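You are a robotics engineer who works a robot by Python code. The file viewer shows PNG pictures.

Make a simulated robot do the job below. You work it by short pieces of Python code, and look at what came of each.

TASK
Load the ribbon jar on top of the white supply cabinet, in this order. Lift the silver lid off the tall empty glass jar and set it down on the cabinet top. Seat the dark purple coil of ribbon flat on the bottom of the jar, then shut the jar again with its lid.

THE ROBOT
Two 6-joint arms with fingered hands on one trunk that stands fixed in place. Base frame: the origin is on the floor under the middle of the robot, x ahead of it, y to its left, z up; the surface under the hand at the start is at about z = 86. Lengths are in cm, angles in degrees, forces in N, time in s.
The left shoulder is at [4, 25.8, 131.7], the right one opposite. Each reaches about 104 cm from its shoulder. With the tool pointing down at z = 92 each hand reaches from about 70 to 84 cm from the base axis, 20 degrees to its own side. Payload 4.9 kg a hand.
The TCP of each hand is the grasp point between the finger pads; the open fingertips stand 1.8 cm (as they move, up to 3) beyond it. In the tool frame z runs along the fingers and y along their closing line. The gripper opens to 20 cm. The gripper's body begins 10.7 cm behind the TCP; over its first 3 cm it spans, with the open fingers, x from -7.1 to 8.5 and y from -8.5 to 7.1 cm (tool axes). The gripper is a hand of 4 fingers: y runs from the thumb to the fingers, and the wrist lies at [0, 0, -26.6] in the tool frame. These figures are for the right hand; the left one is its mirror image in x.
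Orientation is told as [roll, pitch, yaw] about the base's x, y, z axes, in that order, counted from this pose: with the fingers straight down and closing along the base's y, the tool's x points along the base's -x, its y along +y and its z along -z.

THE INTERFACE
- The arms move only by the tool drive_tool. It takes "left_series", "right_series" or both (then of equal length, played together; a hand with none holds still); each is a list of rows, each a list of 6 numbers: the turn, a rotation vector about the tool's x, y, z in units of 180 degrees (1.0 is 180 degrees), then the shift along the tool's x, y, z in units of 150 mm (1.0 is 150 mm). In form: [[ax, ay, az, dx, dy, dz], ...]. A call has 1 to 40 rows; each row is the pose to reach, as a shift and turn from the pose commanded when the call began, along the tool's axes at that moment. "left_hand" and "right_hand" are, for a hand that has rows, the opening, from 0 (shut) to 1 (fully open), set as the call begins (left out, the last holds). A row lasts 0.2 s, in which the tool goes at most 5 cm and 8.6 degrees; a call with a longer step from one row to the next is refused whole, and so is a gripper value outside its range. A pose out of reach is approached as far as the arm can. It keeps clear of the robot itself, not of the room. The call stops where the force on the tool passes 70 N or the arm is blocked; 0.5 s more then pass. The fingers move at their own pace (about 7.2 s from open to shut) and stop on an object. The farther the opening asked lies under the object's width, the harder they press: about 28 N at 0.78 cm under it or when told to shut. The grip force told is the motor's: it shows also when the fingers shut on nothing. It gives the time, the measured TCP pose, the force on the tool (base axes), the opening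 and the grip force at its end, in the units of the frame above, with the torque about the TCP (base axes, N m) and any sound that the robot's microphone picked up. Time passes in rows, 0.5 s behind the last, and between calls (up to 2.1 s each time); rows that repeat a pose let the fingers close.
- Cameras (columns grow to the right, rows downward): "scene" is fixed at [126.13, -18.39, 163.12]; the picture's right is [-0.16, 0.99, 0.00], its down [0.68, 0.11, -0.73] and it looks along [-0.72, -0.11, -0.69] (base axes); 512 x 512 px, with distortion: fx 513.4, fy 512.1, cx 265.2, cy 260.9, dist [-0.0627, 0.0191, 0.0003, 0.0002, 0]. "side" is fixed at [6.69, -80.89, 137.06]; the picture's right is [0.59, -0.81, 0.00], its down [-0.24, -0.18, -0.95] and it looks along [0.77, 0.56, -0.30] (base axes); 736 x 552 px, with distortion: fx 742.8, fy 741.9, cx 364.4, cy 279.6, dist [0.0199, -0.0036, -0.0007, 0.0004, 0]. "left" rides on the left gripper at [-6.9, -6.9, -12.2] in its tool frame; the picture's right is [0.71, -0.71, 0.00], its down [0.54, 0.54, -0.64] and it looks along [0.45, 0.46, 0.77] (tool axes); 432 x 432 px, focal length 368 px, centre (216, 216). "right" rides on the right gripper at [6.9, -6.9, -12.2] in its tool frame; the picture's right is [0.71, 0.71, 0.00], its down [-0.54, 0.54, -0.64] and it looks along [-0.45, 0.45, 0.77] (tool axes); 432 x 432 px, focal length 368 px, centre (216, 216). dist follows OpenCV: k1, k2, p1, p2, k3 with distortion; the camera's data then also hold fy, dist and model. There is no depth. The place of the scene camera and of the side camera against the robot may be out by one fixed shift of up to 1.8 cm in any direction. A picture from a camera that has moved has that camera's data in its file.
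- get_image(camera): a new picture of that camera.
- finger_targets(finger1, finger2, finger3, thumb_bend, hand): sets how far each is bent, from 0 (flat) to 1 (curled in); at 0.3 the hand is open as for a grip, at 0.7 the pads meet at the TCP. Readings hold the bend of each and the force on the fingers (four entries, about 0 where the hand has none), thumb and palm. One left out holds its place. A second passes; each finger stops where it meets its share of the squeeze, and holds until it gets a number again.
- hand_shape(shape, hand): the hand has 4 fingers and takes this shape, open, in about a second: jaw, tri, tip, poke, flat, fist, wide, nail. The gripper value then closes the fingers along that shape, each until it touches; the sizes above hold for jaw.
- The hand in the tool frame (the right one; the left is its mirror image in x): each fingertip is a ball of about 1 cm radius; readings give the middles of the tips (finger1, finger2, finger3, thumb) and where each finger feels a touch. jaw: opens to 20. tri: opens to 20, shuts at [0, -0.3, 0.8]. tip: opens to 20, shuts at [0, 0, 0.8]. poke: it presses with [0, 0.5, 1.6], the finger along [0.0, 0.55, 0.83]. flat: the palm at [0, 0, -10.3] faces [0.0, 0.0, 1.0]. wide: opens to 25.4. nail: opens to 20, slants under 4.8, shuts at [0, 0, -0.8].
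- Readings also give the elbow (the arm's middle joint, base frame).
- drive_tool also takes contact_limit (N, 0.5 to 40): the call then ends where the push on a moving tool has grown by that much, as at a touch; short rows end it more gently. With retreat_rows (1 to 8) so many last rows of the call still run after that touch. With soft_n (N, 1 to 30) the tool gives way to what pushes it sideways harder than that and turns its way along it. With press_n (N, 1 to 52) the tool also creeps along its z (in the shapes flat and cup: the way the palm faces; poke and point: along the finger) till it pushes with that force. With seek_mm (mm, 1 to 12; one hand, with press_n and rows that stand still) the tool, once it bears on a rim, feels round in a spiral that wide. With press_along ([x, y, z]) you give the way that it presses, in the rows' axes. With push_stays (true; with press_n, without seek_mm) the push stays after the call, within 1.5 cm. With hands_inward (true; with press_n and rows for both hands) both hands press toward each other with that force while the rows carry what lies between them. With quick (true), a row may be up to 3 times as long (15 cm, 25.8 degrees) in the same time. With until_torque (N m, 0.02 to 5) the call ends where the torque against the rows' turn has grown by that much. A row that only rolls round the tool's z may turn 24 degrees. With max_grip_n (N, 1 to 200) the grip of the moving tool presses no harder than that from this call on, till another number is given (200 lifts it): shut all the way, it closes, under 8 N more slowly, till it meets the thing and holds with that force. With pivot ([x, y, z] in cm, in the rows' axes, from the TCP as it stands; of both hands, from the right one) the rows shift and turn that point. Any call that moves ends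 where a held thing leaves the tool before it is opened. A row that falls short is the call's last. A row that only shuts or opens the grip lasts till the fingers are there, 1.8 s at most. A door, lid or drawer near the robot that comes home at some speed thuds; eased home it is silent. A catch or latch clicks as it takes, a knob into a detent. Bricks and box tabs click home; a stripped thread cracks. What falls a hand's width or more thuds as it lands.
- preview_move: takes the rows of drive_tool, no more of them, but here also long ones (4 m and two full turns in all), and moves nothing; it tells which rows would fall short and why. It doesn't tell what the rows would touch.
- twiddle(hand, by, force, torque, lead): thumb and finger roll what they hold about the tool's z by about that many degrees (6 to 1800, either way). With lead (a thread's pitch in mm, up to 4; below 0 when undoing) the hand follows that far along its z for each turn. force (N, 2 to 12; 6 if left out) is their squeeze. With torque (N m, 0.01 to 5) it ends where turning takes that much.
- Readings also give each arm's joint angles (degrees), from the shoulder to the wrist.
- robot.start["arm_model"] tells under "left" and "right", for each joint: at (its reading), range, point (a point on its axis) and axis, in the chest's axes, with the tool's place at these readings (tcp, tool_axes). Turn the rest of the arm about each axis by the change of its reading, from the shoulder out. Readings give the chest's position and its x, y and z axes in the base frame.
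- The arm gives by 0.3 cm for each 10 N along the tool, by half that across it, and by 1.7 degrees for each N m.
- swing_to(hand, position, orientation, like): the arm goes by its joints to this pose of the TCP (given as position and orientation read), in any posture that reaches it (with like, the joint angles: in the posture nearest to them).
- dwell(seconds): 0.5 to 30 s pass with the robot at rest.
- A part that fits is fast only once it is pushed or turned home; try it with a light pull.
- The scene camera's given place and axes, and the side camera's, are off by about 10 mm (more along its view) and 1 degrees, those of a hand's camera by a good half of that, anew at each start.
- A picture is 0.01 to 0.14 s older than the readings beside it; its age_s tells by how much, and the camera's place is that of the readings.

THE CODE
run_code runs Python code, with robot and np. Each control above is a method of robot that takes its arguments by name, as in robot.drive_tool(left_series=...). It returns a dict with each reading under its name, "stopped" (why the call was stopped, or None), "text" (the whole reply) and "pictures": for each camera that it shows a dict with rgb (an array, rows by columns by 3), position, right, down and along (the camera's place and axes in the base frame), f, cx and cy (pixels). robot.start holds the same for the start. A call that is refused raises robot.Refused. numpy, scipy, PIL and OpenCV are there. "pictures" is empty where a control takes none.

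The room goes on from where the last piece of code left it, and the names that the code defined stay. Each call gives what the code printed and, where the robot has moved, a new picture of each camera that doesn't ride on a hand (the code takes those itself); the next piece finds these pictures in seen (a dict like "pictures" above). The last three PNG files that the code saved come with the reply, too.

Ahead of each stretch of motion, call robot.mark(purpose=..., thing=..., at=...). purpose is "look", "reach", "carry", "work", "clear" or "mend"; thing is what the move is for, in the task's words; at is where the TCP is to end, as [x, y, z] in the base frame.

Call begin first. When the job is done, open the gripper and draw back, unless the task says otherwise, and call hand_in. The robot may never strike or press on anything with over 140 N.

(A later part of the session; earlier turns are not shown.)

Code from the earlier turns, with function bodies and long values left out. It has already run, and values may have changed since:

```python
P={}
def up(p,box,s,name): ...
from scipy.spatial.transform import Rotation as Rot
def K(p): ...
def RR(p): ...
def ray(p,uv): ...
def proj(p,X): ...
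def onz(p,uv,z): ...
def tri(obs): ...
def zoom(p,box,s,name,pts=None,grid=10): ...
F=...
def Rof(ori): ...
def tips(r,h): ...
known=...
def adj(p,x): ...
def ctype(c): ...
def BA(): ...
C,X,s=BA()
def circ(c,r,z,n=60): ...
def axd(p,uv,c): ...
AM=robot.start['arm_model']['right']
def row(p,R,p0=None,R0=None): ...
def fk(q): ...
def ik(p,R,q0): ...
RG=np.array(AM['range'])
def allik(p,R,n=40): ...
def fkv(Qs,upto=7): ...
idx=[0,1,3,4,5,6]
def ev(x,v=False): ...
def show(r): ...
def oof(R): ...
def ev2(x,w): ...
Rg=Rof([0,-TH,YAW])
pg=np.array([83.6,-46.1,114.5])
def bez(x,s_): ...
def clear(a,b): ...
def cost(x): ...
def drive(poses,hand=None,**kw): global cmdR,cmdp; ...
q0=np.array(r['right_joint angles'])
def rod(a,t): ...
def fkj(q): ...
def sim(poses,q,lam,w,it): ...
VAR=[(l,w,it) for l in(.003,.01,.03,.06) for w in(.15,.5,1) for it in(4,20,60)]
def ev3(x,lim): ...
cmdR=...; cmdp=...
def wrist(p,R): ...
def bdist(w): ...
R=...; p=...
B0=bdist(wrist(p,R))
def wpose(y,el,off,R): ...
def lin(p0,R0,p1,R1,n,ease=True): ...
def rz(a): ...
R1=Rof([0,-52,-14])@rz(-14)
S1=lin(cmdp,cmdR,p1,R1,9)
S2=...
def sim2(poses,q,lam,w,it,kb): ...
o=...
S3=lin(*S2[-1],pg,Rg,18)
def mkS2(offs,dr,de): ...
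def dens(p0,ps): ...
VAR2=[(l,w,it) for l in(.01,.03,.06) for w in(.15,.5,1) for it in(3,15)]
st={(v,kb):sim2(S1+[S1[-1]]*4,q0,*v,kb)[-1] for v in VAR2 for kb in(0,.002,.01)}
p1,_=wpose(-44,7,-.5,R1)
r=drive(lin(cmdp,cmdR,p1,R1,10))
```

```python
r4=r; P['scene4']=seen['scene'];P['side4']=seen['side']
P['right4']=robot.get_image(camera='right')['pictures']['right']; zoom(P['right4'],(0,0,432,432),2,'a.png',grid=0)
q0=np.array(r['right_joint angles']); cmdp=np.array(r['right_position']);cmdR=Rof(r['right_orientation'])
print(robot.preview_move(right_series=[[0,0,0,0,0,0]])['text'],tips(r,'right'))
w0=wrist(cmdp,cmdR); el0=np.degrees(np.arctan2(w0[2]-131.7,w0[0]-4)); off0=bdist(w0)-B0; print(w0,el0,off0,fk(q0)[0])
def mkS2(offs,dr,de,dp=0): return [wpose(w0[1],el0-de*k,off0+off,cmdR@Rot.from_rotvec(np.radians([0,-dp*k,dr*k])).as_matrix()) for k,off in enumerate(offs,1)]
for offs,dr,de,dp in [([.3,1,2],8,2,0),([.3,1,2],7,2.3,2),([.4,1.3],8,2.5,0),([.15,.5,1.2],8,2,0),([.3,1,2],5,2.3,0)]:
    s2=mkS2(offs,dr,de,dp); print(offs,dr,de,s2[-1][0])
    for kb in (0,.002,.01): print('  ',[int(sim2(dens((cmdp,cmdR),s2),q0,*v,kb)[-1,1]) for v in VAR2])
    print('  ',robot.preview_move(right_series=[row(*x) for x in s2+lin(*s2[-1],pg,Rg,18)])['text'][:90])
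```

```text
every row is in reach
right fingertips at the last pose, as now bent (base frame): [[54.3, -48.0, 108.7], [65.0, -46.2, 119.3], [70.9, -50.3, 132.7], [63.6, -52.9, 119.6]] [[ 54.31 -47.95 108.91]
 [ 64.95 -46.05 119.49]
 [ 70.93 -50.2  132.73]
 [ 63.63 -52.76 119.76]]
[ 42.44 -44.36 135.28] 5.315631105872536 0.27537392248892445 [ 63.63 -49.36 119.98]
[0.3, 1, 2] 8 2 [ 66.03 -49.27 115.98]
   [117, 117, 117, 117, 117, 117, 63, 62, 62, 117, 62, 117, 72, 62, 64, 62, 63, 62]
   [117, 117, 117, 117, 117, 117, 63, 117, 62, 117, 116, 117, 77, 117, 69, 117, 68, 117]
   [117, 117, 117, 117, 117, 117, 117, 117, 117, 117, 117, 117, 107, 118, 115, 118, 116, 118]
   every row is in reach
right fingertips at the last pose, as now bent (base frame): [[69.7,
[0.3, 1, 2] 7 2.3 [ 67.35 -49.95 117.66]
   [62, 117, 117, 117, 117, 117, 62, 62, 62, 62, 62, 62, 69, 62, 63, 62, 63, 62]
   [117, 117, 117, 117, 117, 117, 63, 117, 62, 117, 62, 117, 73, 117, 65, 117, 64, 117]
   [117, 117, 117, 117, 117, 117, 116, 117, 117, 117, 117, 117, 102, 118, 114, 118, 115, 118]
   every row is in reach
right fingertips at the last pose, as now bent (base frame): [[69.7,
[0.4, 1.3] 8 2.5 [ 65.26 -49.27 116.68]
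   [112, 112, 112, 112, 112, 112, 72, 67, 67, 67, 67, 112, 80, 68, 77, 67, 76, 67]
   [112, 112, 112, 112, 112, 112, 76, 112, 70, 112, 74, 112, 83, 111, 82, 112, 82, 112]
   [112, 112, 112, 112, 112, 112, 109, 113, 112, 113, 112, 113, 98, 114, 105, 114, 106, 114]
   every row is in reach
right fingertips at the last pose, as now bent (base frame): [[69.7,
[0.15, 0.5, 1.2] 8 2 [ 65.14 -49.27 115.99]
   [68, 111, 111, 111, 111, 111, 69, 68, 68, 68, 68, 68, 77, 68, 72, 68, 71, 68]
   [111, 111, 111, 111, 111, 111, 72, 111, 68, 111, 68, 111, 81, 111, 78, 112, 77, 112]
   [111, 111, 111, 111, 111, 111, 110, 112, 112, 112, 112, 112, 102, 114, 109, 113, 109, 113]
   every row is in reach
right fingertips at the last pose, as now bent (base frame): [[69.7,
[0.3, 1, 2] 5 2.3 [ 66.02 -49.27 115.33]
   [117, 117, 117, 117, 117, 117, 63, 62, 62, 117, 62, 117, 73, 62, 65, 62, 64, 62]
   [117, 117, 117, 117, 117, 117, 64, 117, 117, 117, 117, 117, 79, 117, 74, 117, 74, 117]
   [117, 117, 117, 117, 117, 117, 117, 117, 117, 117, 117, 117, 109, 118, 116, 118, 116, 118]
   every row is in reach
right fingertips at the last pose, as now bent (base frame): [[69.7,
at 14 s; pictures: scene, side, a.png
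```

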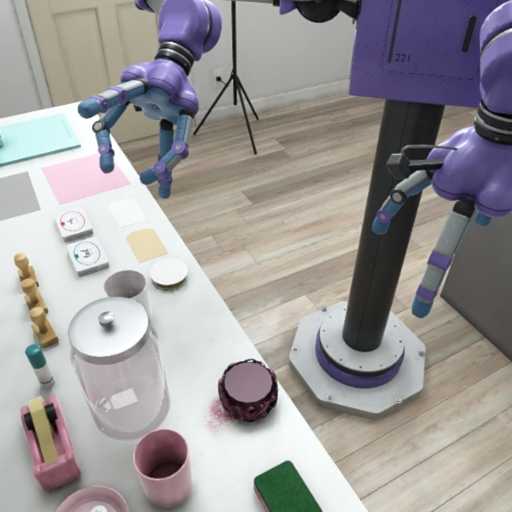

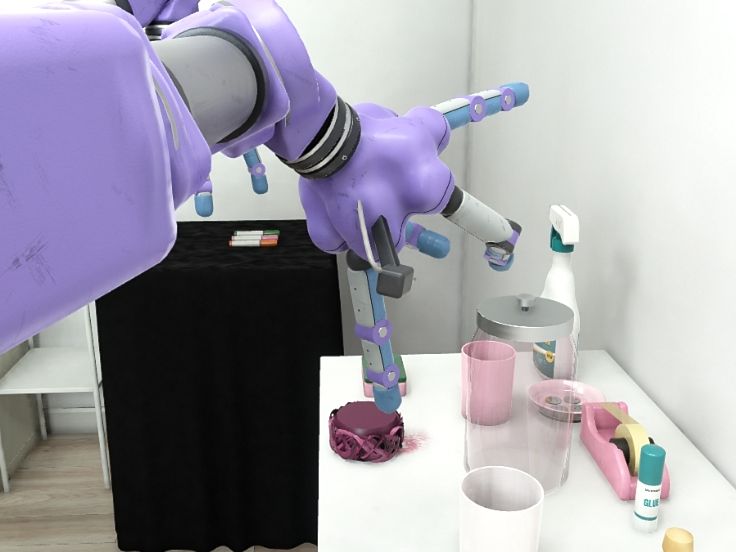

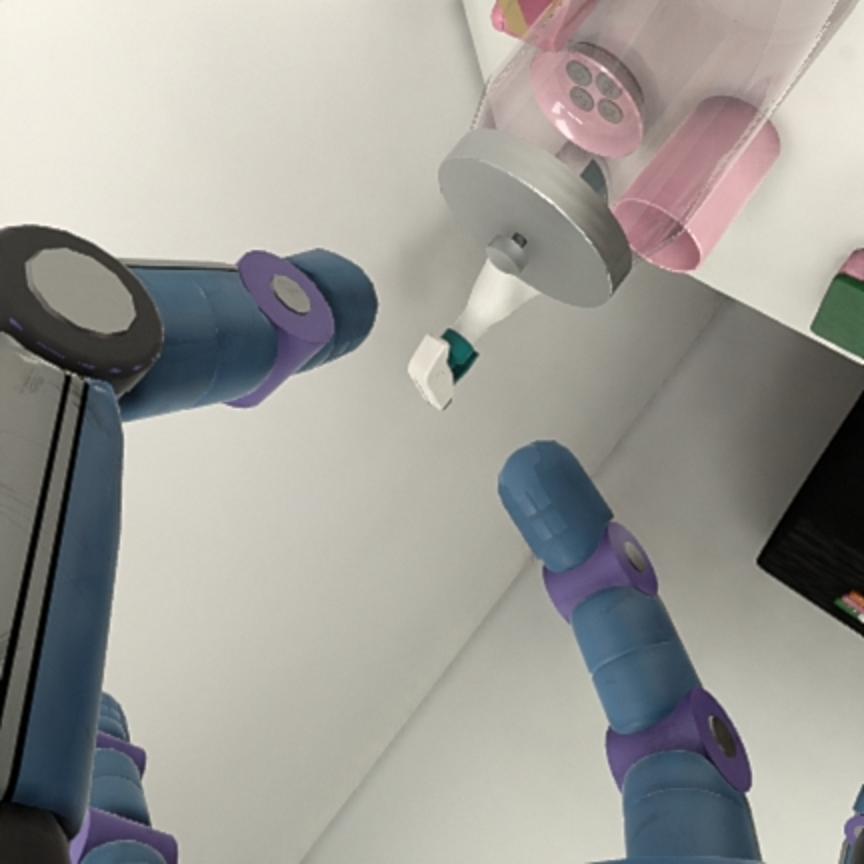

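```python
best=None
for offs,dr,de,dp in [([-.05,.1,.8],7,2.3,2.5),([0,.2,.9],7,2.3,2.5),([-.15,0,.8],7,2.3,2.5),([.03,.3,1],7,2.3,2.5)]:
    s2=mkS2(offs,dr,de,dp)
    res=[[int(sim2(dens((cmdp,cmdR),s2),q0,*v,kb)[-1,1]) for v in VAR2] for kb in (0,.002)]
    pv=robot.preview_move(right_series=[row(*x) for x in s2+lin(*s2[-1],pg,Rg,18)])['text'].startswith('every')
    sc=2*sum(x<85 for x in res[0])+sum(x<85 for x in res[1])+100*pv; print(offs,res,pv,s2[-1][0])
    if best is None or sc>best[0]: best=(sc,s2)
if best[0]>125:
    r=drive(best[1])
    if r['right_joint angles'][1]<86:
        S3=lin(cmdp,cmdR,pg,Rg,16); print(clear(np.array([x[0] for x in S3]),np.array([x[1] for x in S3])))
        if robot.preview_move(right_series=[row(*x) for x in S3])['text'].startswith('every'):
            r=drive(S3)
            P['right5']=robot.get_image(camera='right')['pictures']['right']; zoom(P['right5'],(0,0,432,432),2,'a.png',grid=0)
```

```text
[-0.05, 0.1, 0.8] [[71, 71, 71, 71, 71, 71, 73, 71, 72, 71, 71, 71, 76, 72, 74, 71, 74, 71], [71, 108, 71, 108, 71, 108, 75, 108, 72, 108, 72, 108, 80, 104, 78, 108, 77, 108]] True [ 66.32 -50.11 118.3 ]
[0, 0.2, 0.9] [[70, 70, 70, 109, 70, 109, 72, 70, 70, 70, 70, 70, 76, 71, 73, 70, 73, 70], [70, 109, 70, 109, 70, 109, 74, 109, 71, 109, 71, 109, 79, 106, 76, 109, 76, 109]] True [ 66.43 -50.11 118.3 ]
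[-0.15, 0, 0.8] [[71, 71, 71, 71, 71, 71, 74, 71, 72, 71, 72, 71, 76, 72, 75, 71, 75, 71], [71, 108, 71, 108, 71, 108, 76, 108, 72, 108, 72, 108, 80, 103, 78, 108, 78, 108]] True [ 66.32 -50.11 118.3 ]
[0.03, 0.3, 1] [[69, 69, 69, 110, 69, 110, 71, 69, 69, 69, 69, 69, 75, 70, 72, 69, 72, 69], [69, 110, 110, 110, 110, 110, 72, 110, 70, 110, 70, 110, 79, 108, 75, 110, 75, 110]] True [ 66.54 -50.11 118.29]
{'stopped': None, 't': 15.5, 'position': [66.2, -50.37, 118.27], 'orientation': [29.9, -57.9, -48.7], 'force': [0.0, -1.1, 0.2], 'torque': [0.0, 0.02, -0.02], 'opening': 4.85, 'grasp_force': 0.1, 'shape': 'tip', 'bend': [0.0, 0.6, 0.0, 0.6], 'finger forces': [0.0, 0.0, 0.0, 0.0, 0.0, 0.1], 'fingertips': [[14.53, -0.07, -1.32], [-0.04, 3.43, 0.76], [-14.6, -0.01, -1.29], [-0.03, -3.41, 0.79]], 'joint angles': [6.8, 72.5, 0.0, 121.3, 52.2, -71.6, -1.1], 'elbow': [8.85, -61.43, 120.83]}
["right joints allow a turn about the tool's z of: [170.0, -170.0]"]
4.338738304061678
{'stopped': None, 't': 19.2, 'position': [83.64, -46.2, 114.45], 'orientation': [-0.1, -16.1, -14.2], 'force': [-0.1, -0.1, 0.5], 'torque': [0.01, -0.02, 0.06], 'opening': 4.85, 'grasp_force': 0.1, 'shape': 'tip', 'bend': [0.0, 0.6, 0.0, 0.6], 'finger forces': [0.1, 0.1, 0.0, 0.0, 0.1, 0.0], 'fingertips': [[14.53, -0.07, -1.32], [-0.04, 3.43, 0.76], [-14.6, -0.01, -1.29], [-0.03, -3.41, 0.79]], 'joint angles': [76.9, 15.2, 0.0, 36.7, 45.0, -121.1, -47.6], 'elbow': [39.74, -35.64, 126.71]}
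["right joints allow a turn about the tool's z of: [220.0, -120.0]"]
at 19 s; pictures: scene, side, a.png
```

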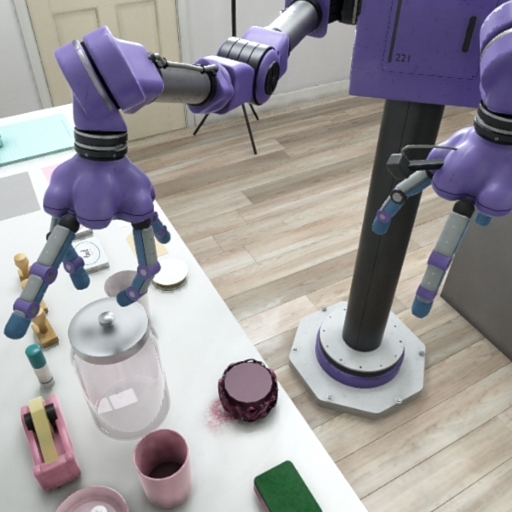

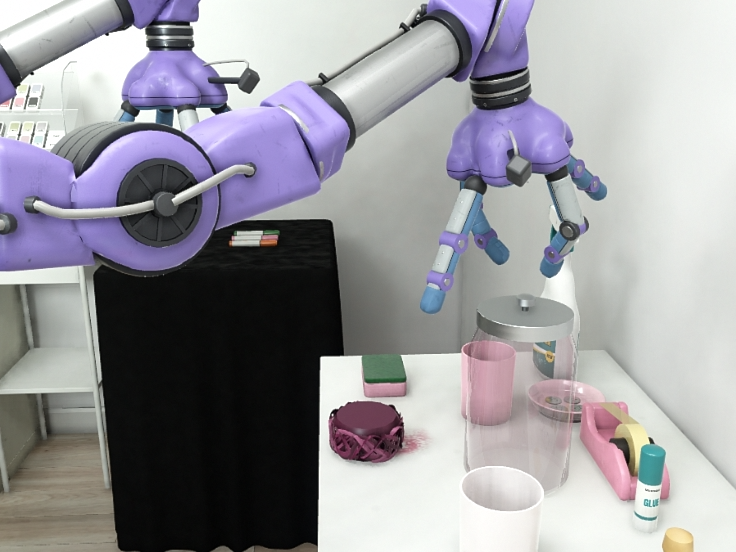

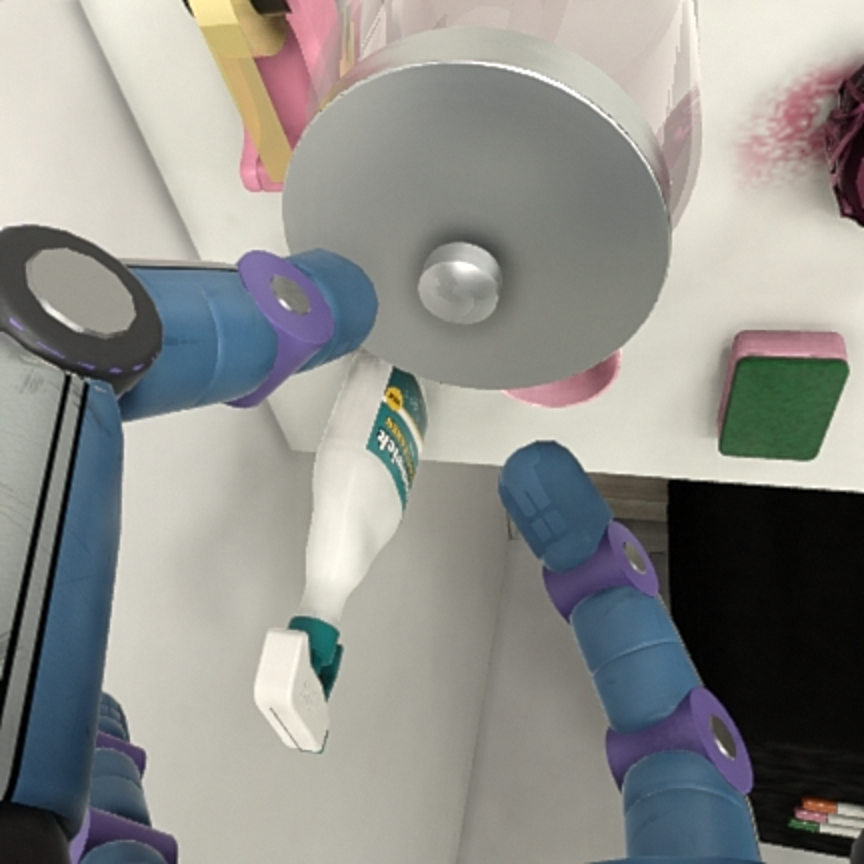

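```python
r5=r; P['scene5']=seen['scene'];P['side5']=seen['side']
Q={c:adj(P[c],C[ctype(c)]) for c in P}
T5=tips(r5,'right'); print(T5)
M=np.vstack([T5,circ(X['lid'],5.53,107.3),circ(X['lid'],1.05,108.9,16)])
zoom(P['side5'],(410,170,620,345),5,'a.png',proj(Q['side5'],M))
zoom(P['scene5'],(0,215,185,370),6,'b.png',proj(Q['scene5'],M))
zoom(P['right5'],(120,0,360,300),4,'c.png',proj(Q['right5'],M))
```

```text
[[ 69.73 -42.75 111.69]
 [ 84.72 -42.94 113.73]
 [ 96.89 -49.56 119.74]
 [ 83.04 -49.57 113.71]]
at 19 s; pictures: a.png, b.png, c.png
```

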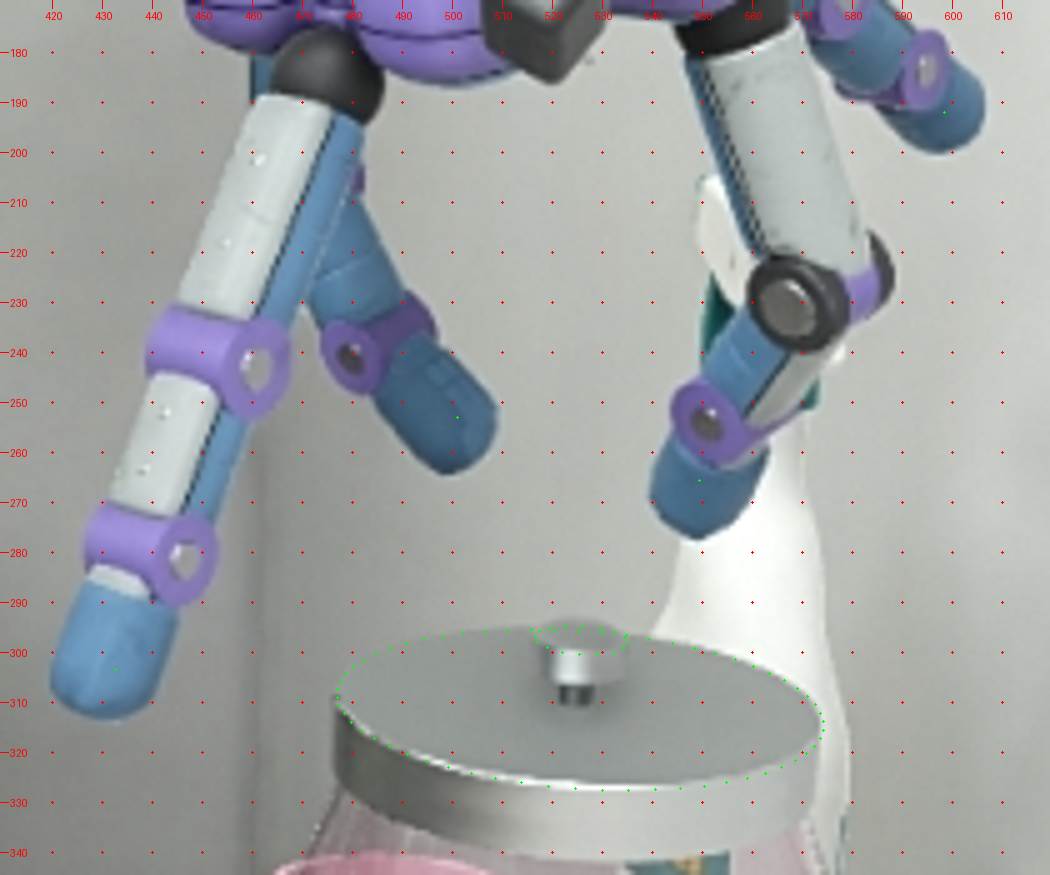

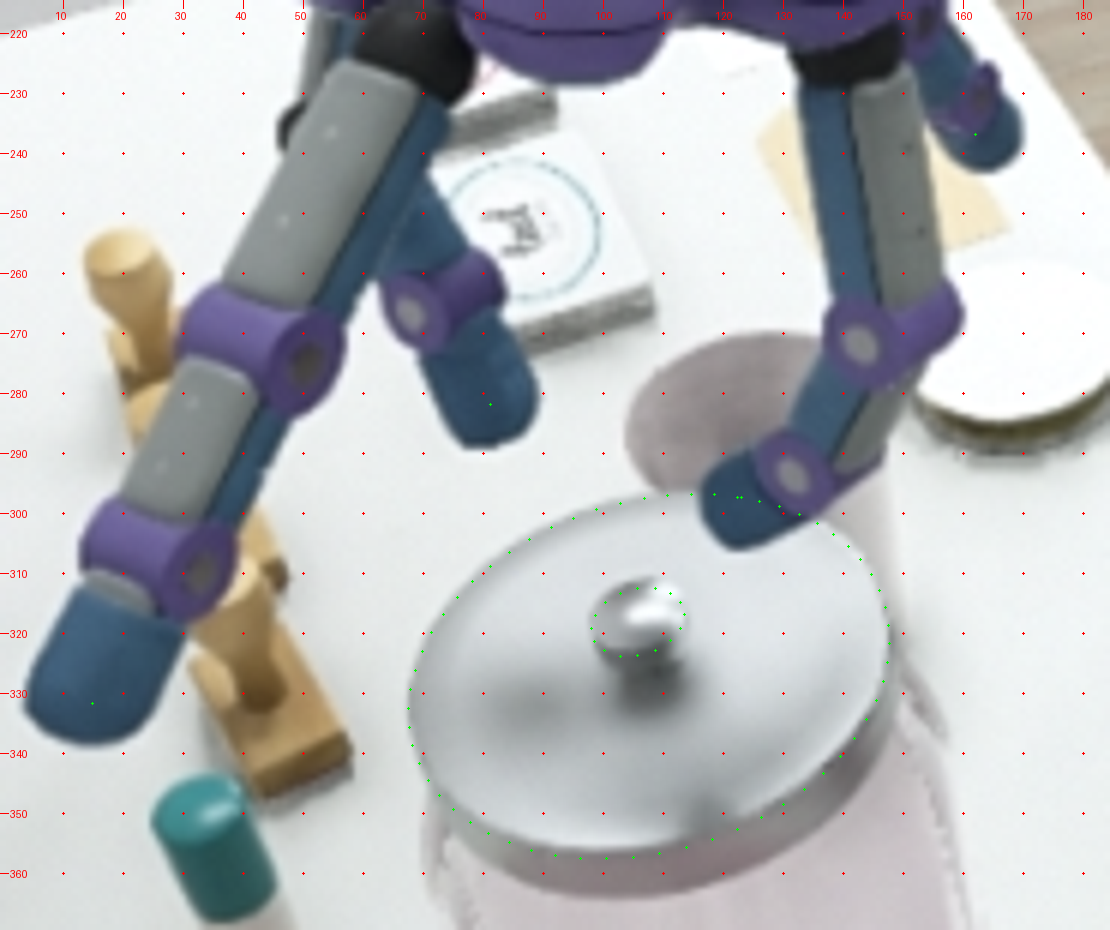

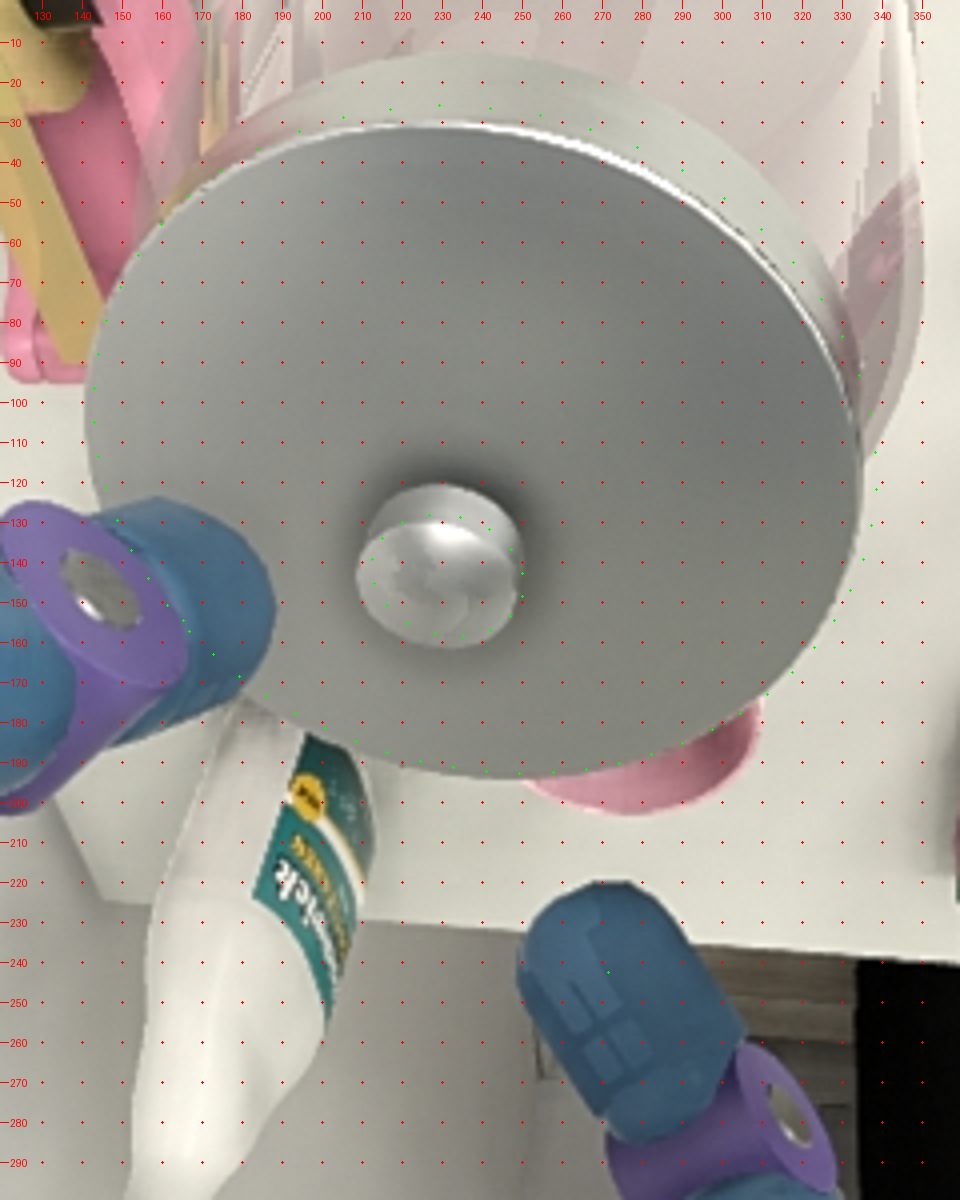

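```python
F['knob'].update(right5=(229.3,147.5),right3=(349,54),right4=(251,130))
F['lid']['right5']=tuple(proj(Q['right5'],[X['lid'][0],X['lid'][1],107.3])[0]+[-2.3,2])
F['new']=dict(side=(548.5,355.7),right5=(196,198.5)); F['bc']=dict(side=(604,349.5),right5=(145.5,224))
known+=[('side5',T5[0],(431,302.5)),('side5',T5[1],(499.3,253.7)),('side5',T5[2],(597.5,191)),('side5',T5[3],(549.8,266.3)),
('scene5',T5[0],(163,236)),('scene5',T5[1],(123.7,298)),('scene5',T5[2],(14,329.5)),('scene5',T5[3],(80.5,281))]
C,X,s=BA(); print(C); [print(k,v) for k,v in X.items()]; print(np.abs(s.fun).max())
Q={c:adj(P[c],C[ctype(c)]) for c in P}
M=np.vstack([circ(X['lid'],5.5,X['lid'][2]),circ(X['lid'],1.05,X['lid'][2]+1.6,16),circ(X['lid'],1.05,X['lid'][2]+.8,16)])
zoom(P['right3'],(275,0,432,80),7,'a.png',proj(Q['right3'],M))
zoom(P['right4'],(205,50,335,165),7,'b.png',proj(Q['right4'],M))
zoom(P['right5'],(120,0,360,220),4,'c.png',proj(Q['right5'],M))
```

```text
{'scene': array([ 0.28,  0.83, -0.57, -0.63, -0.42,  1.18]), 'side': array([-0.67, -0.04,  1.87, -0.02, -0.2 , -0.22]), 'right': array([-0.17, -0.33, -0.18,  0.  , -0.03,  0.49]), 'left': array([ 0., -0., -0., -0., -0.,  0.])}
knob [ 84.82 -46.32 109.09]
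lid [ 84.88 -46.31 107.34]
coil [ 79.24 -27.44  90.49]
whitecup [ 66.23 -53.04  95.85]
pinkcup [ 96.52 -36.27  95.9 ]
glue [ 82.97 -62.59  95.42]
sp1 [ 94.59 -23.83  89.1 ]
sp2 [ 90.61 -18.87  89.01]
tag1 [ 50.18 -57.57  85.61]
tag2 [ 45.79 -52.17  85.61]
spool [ 53.26 -49.61  87.44]
tealdot [ 52.49 -70.89  87.5 ]
stamp1 [ 73.21 -67.9   92.83]
stamp2 [ 66.5  -73.22  92.73]
corner [99.65 -2.78 85.6 ]
new [111.73 -39.38  90.52]
bc [131.25 -41.81  85.55]
2.2333585384320798
at 19 s; pictures: a.png, b.png, c.png
```

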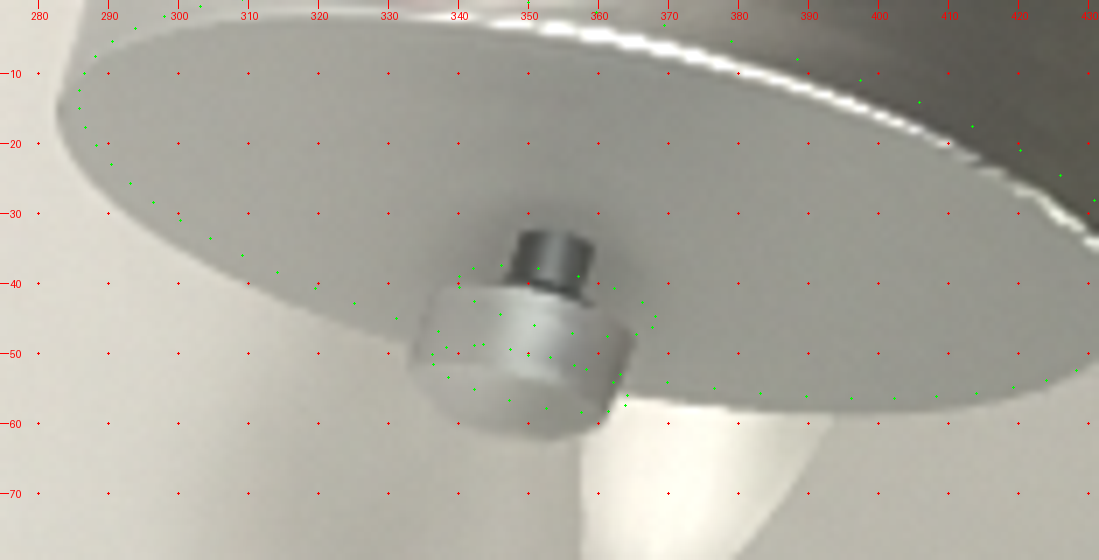

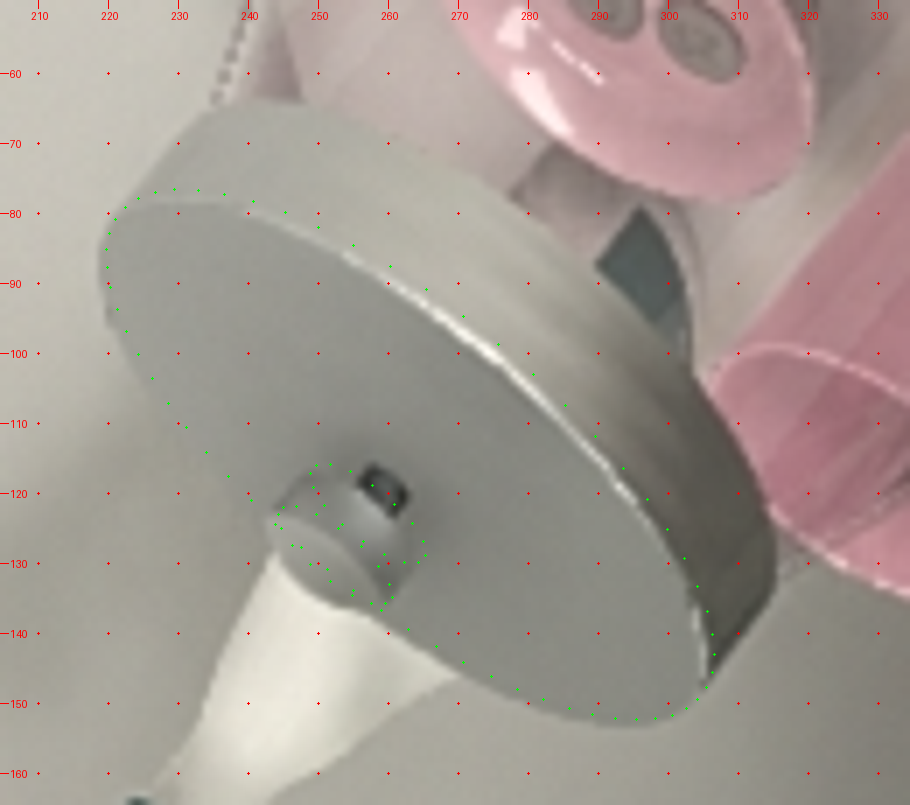

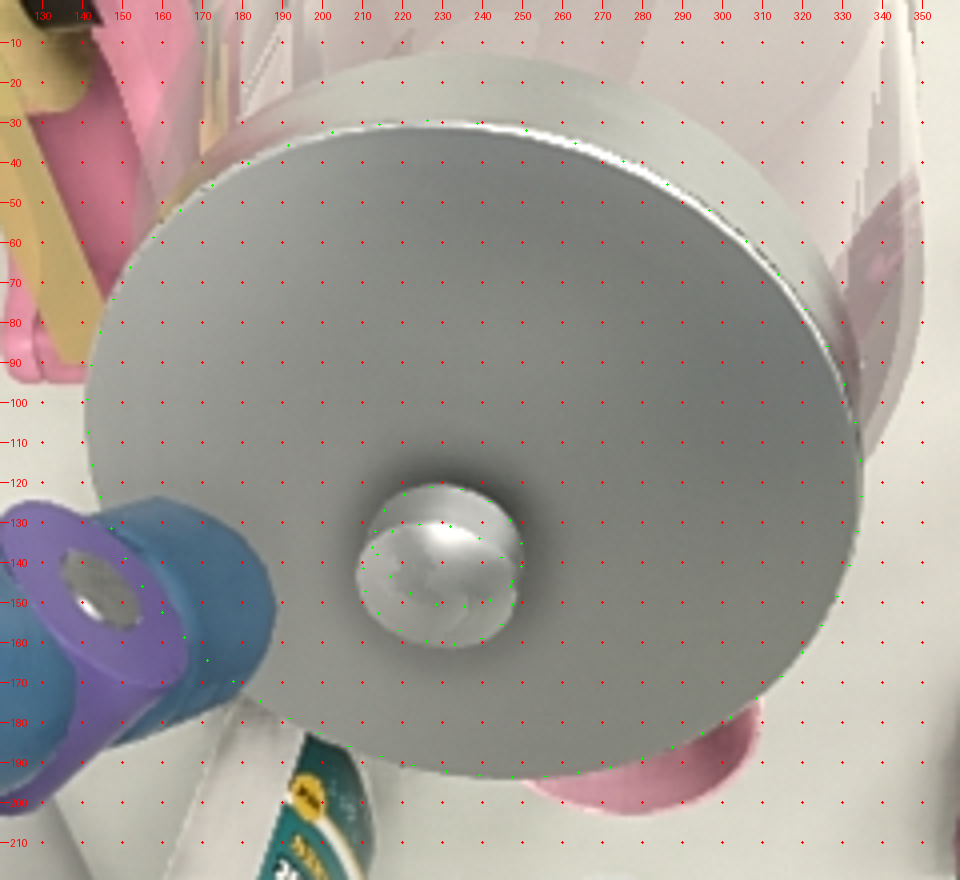

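```python
def sync(r):
    global cmdp,cmdR
    cmdp=np.array(r['right_position'],float);cmdR=Rof(r['right_orientation'])
def snap(n):
    for c in ['right','side','scene']:
        P[c+str(n)]=robot.get_image(camera=c)['pictures'][c]; Q[c+str(n)]=adj(P[c+str(n)],C[c])
sync(r5)
J=np.array([84.86,-46.35]); pk=np.r_[J,108.7]-.8*Rg[:,2]
robot.mark(purpose='reach',thing='silver lid',at=[float(v) for v in pk])
r=drive(lin(cmdp,cmdR,pk,Rg,10),hand=.19,contact_limit=5)
snap(6)
zoom(P['side6'],(460,235,600,350),7,'a.png'); zoom(P['scene6'],(55,270,165,370),8,'b.png'); zoom(P['right6'],(60,0,400,340),3,'c.png',proj(Q['right6'],tips(r,'right')[[1,3]]),grid=0)
```

```text
{'stopped': None, 't': 21.7, 'position': [84.62, -46.37, 109.57], 'orientation': [-0.1, -16.3, -14.2], 'force': [-0.5, -0.4, 0.6], 'torque': [-0.02, 0.05, 0.02], 'opening': 3.71, 'grasp_force': 0.1, 'shape': 'tip', 'bend': [0.0, 0.63, 0.0, 0.63], 'finger forces': [0.1, 0.1, 0.0, 0.0, 1.4, 0.0], 'fingertips': [[14.53, -0.07, -1.32], [0.0, 2.86, 0.86], [-14.6, -0.01, -1.29], [-0.05, -2.89, 0.78]], 'touch': [None, None, None, [0.5, -2.97, 1.99]], 'joint angles': [75.4, 15.0, 0.0, 32.3, 40.3, -112.1, -52.5], 'elbow': [39.85, -35.45, 125.9]}
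["right joints allow a turn about the tool's z of: [220.0, -120.0]"]
at 22 s; pictures: scene, side, a.png, b.png, c.png
```

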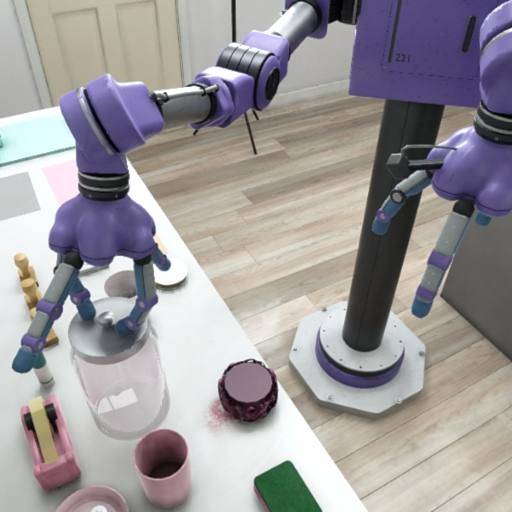

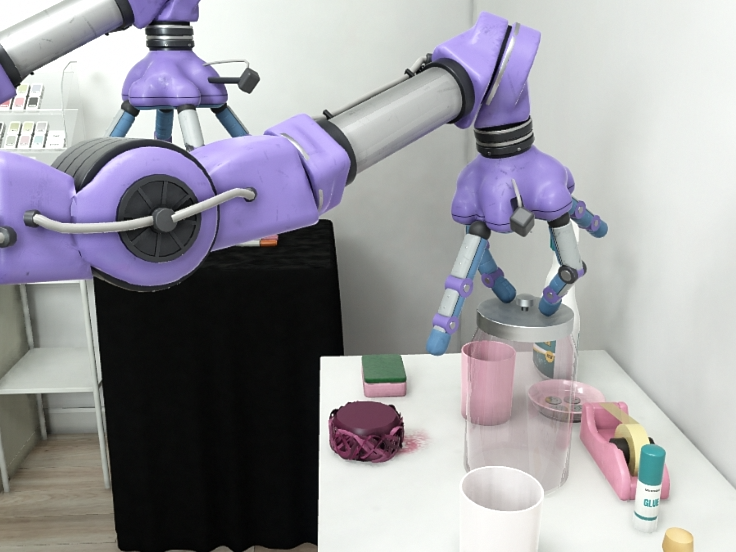

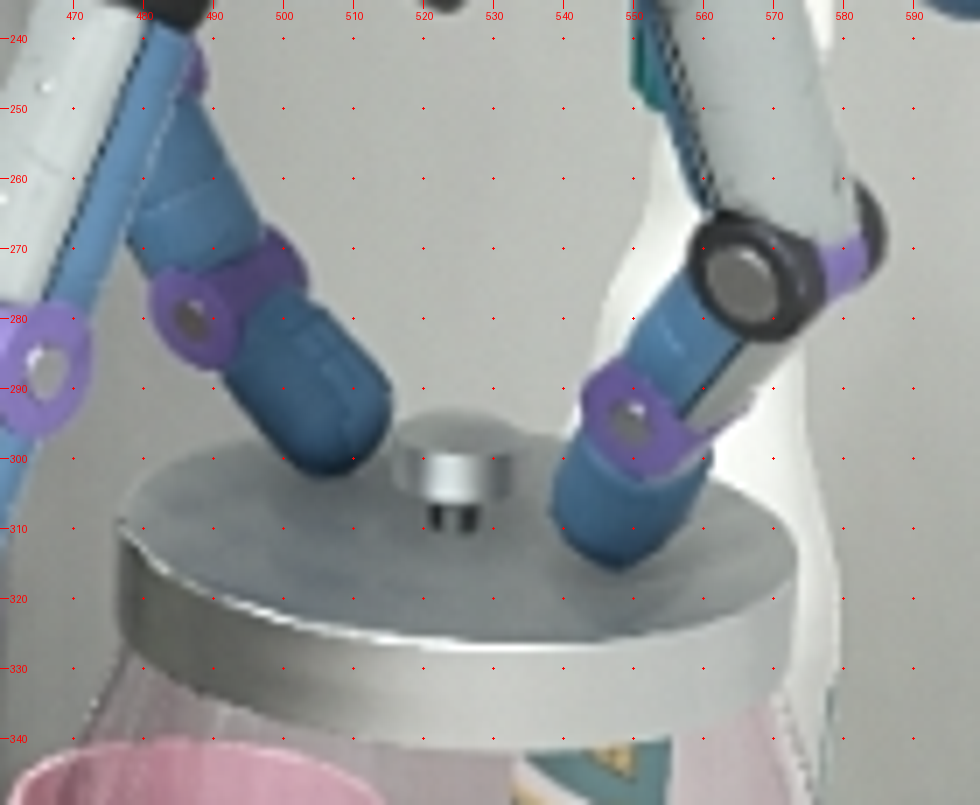

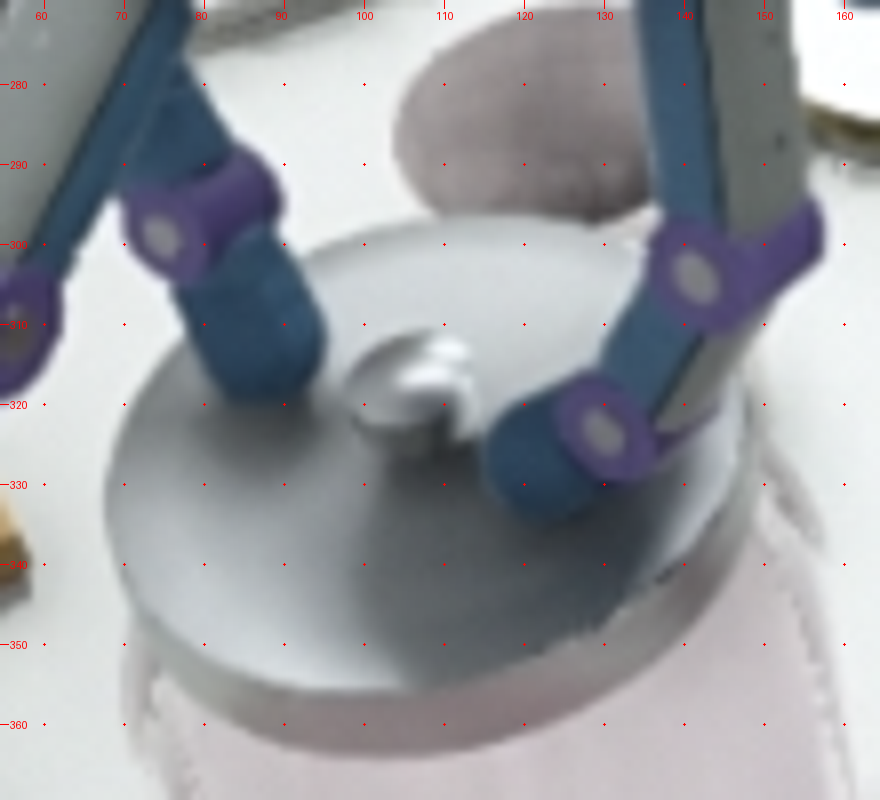

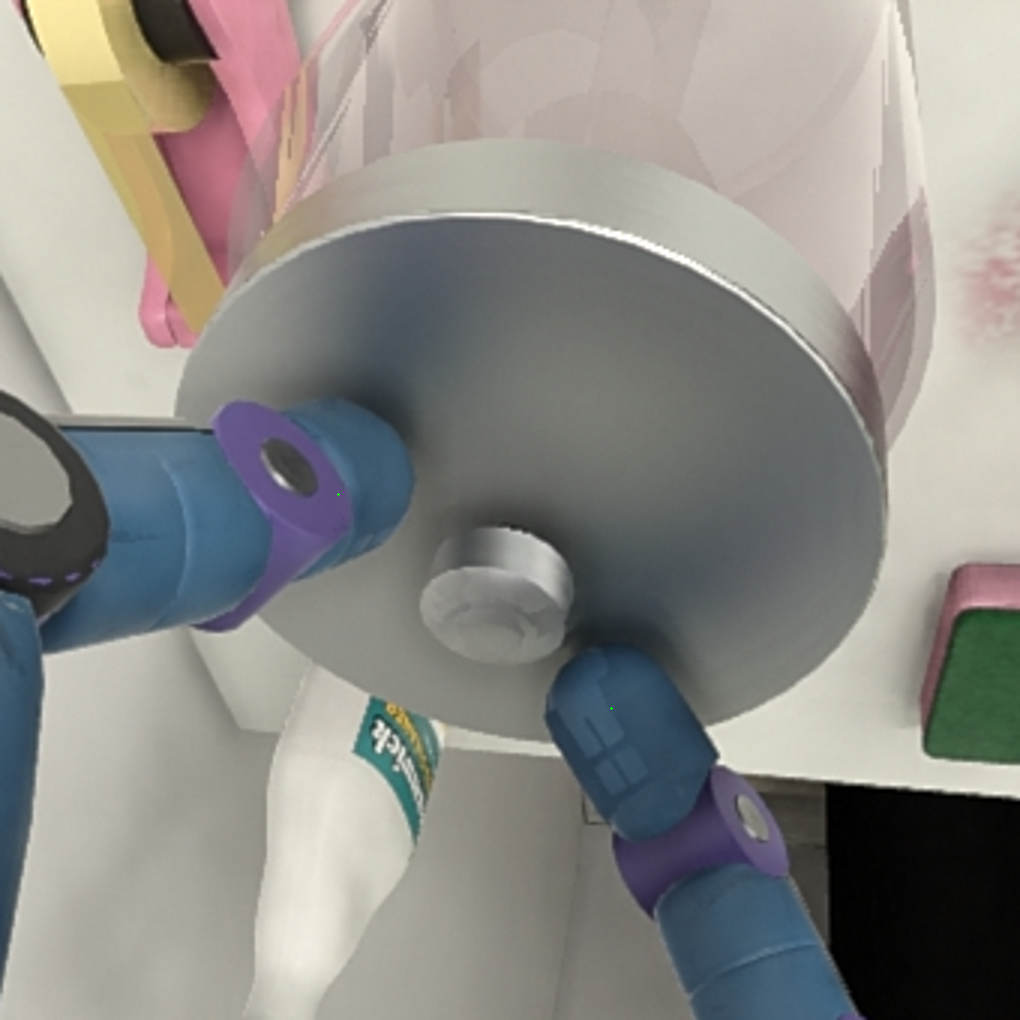

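```python
p=cmdp+[0,0,.15]
r=drive([(p,cmdR)]*5,hand=0,max_grip_n=15); r7=r
snap(7)
zoom(P['side7'],(460,235,600,350),7,'a.png'); zoom(P['scene7'],(55,270,165,370),8,'b.png'); zoom(P['right7'],(60,0,400,340),3,'c.png',proj(Q['right7'],tips(r,'right')[[1,3]]),grid=0)
```

```text
{'stopped': None, 't': 23.2, 'position': [84.62, -46.37, 109.62], 'orientation': [-0.1, -16.3, -14.2], 'force': [0.6, -0.4, 0.1], 'mean force': [0.05, -0.33, 0.22], 'torque': [0.05, -0.04, 0.03], 'opening': 1.74, 'grasp_force': 15.2, 'shape': 'tip', 'bend': [0.12, 0.67, 0.11, 0.67], 'finger forces': [0.0, 14.2, 0.1, 0.0, 13.9, 0.1], 'fingertips': [[13.68, 0.01, -0.62], [-0.01, 1.91, 0.78], [-13.6, 0.0, -0.59], [0.03, -1.63, 0.72]], 'touch': [None, [0.09, 1.19, 0.69], None, [0.27, -1.04, 0.7]], 'joint angles': [75.4, 15.0, 0.0, 32.4, 40.3, -112.2, -52.5], 'elbow': [39.85, -35.45, 125.9]}
["right joints allow a turn about the tool's z of: [220.0, -120.0]"]
at 23 s; pictures: scene, side, a.png, b.png, c.png
```

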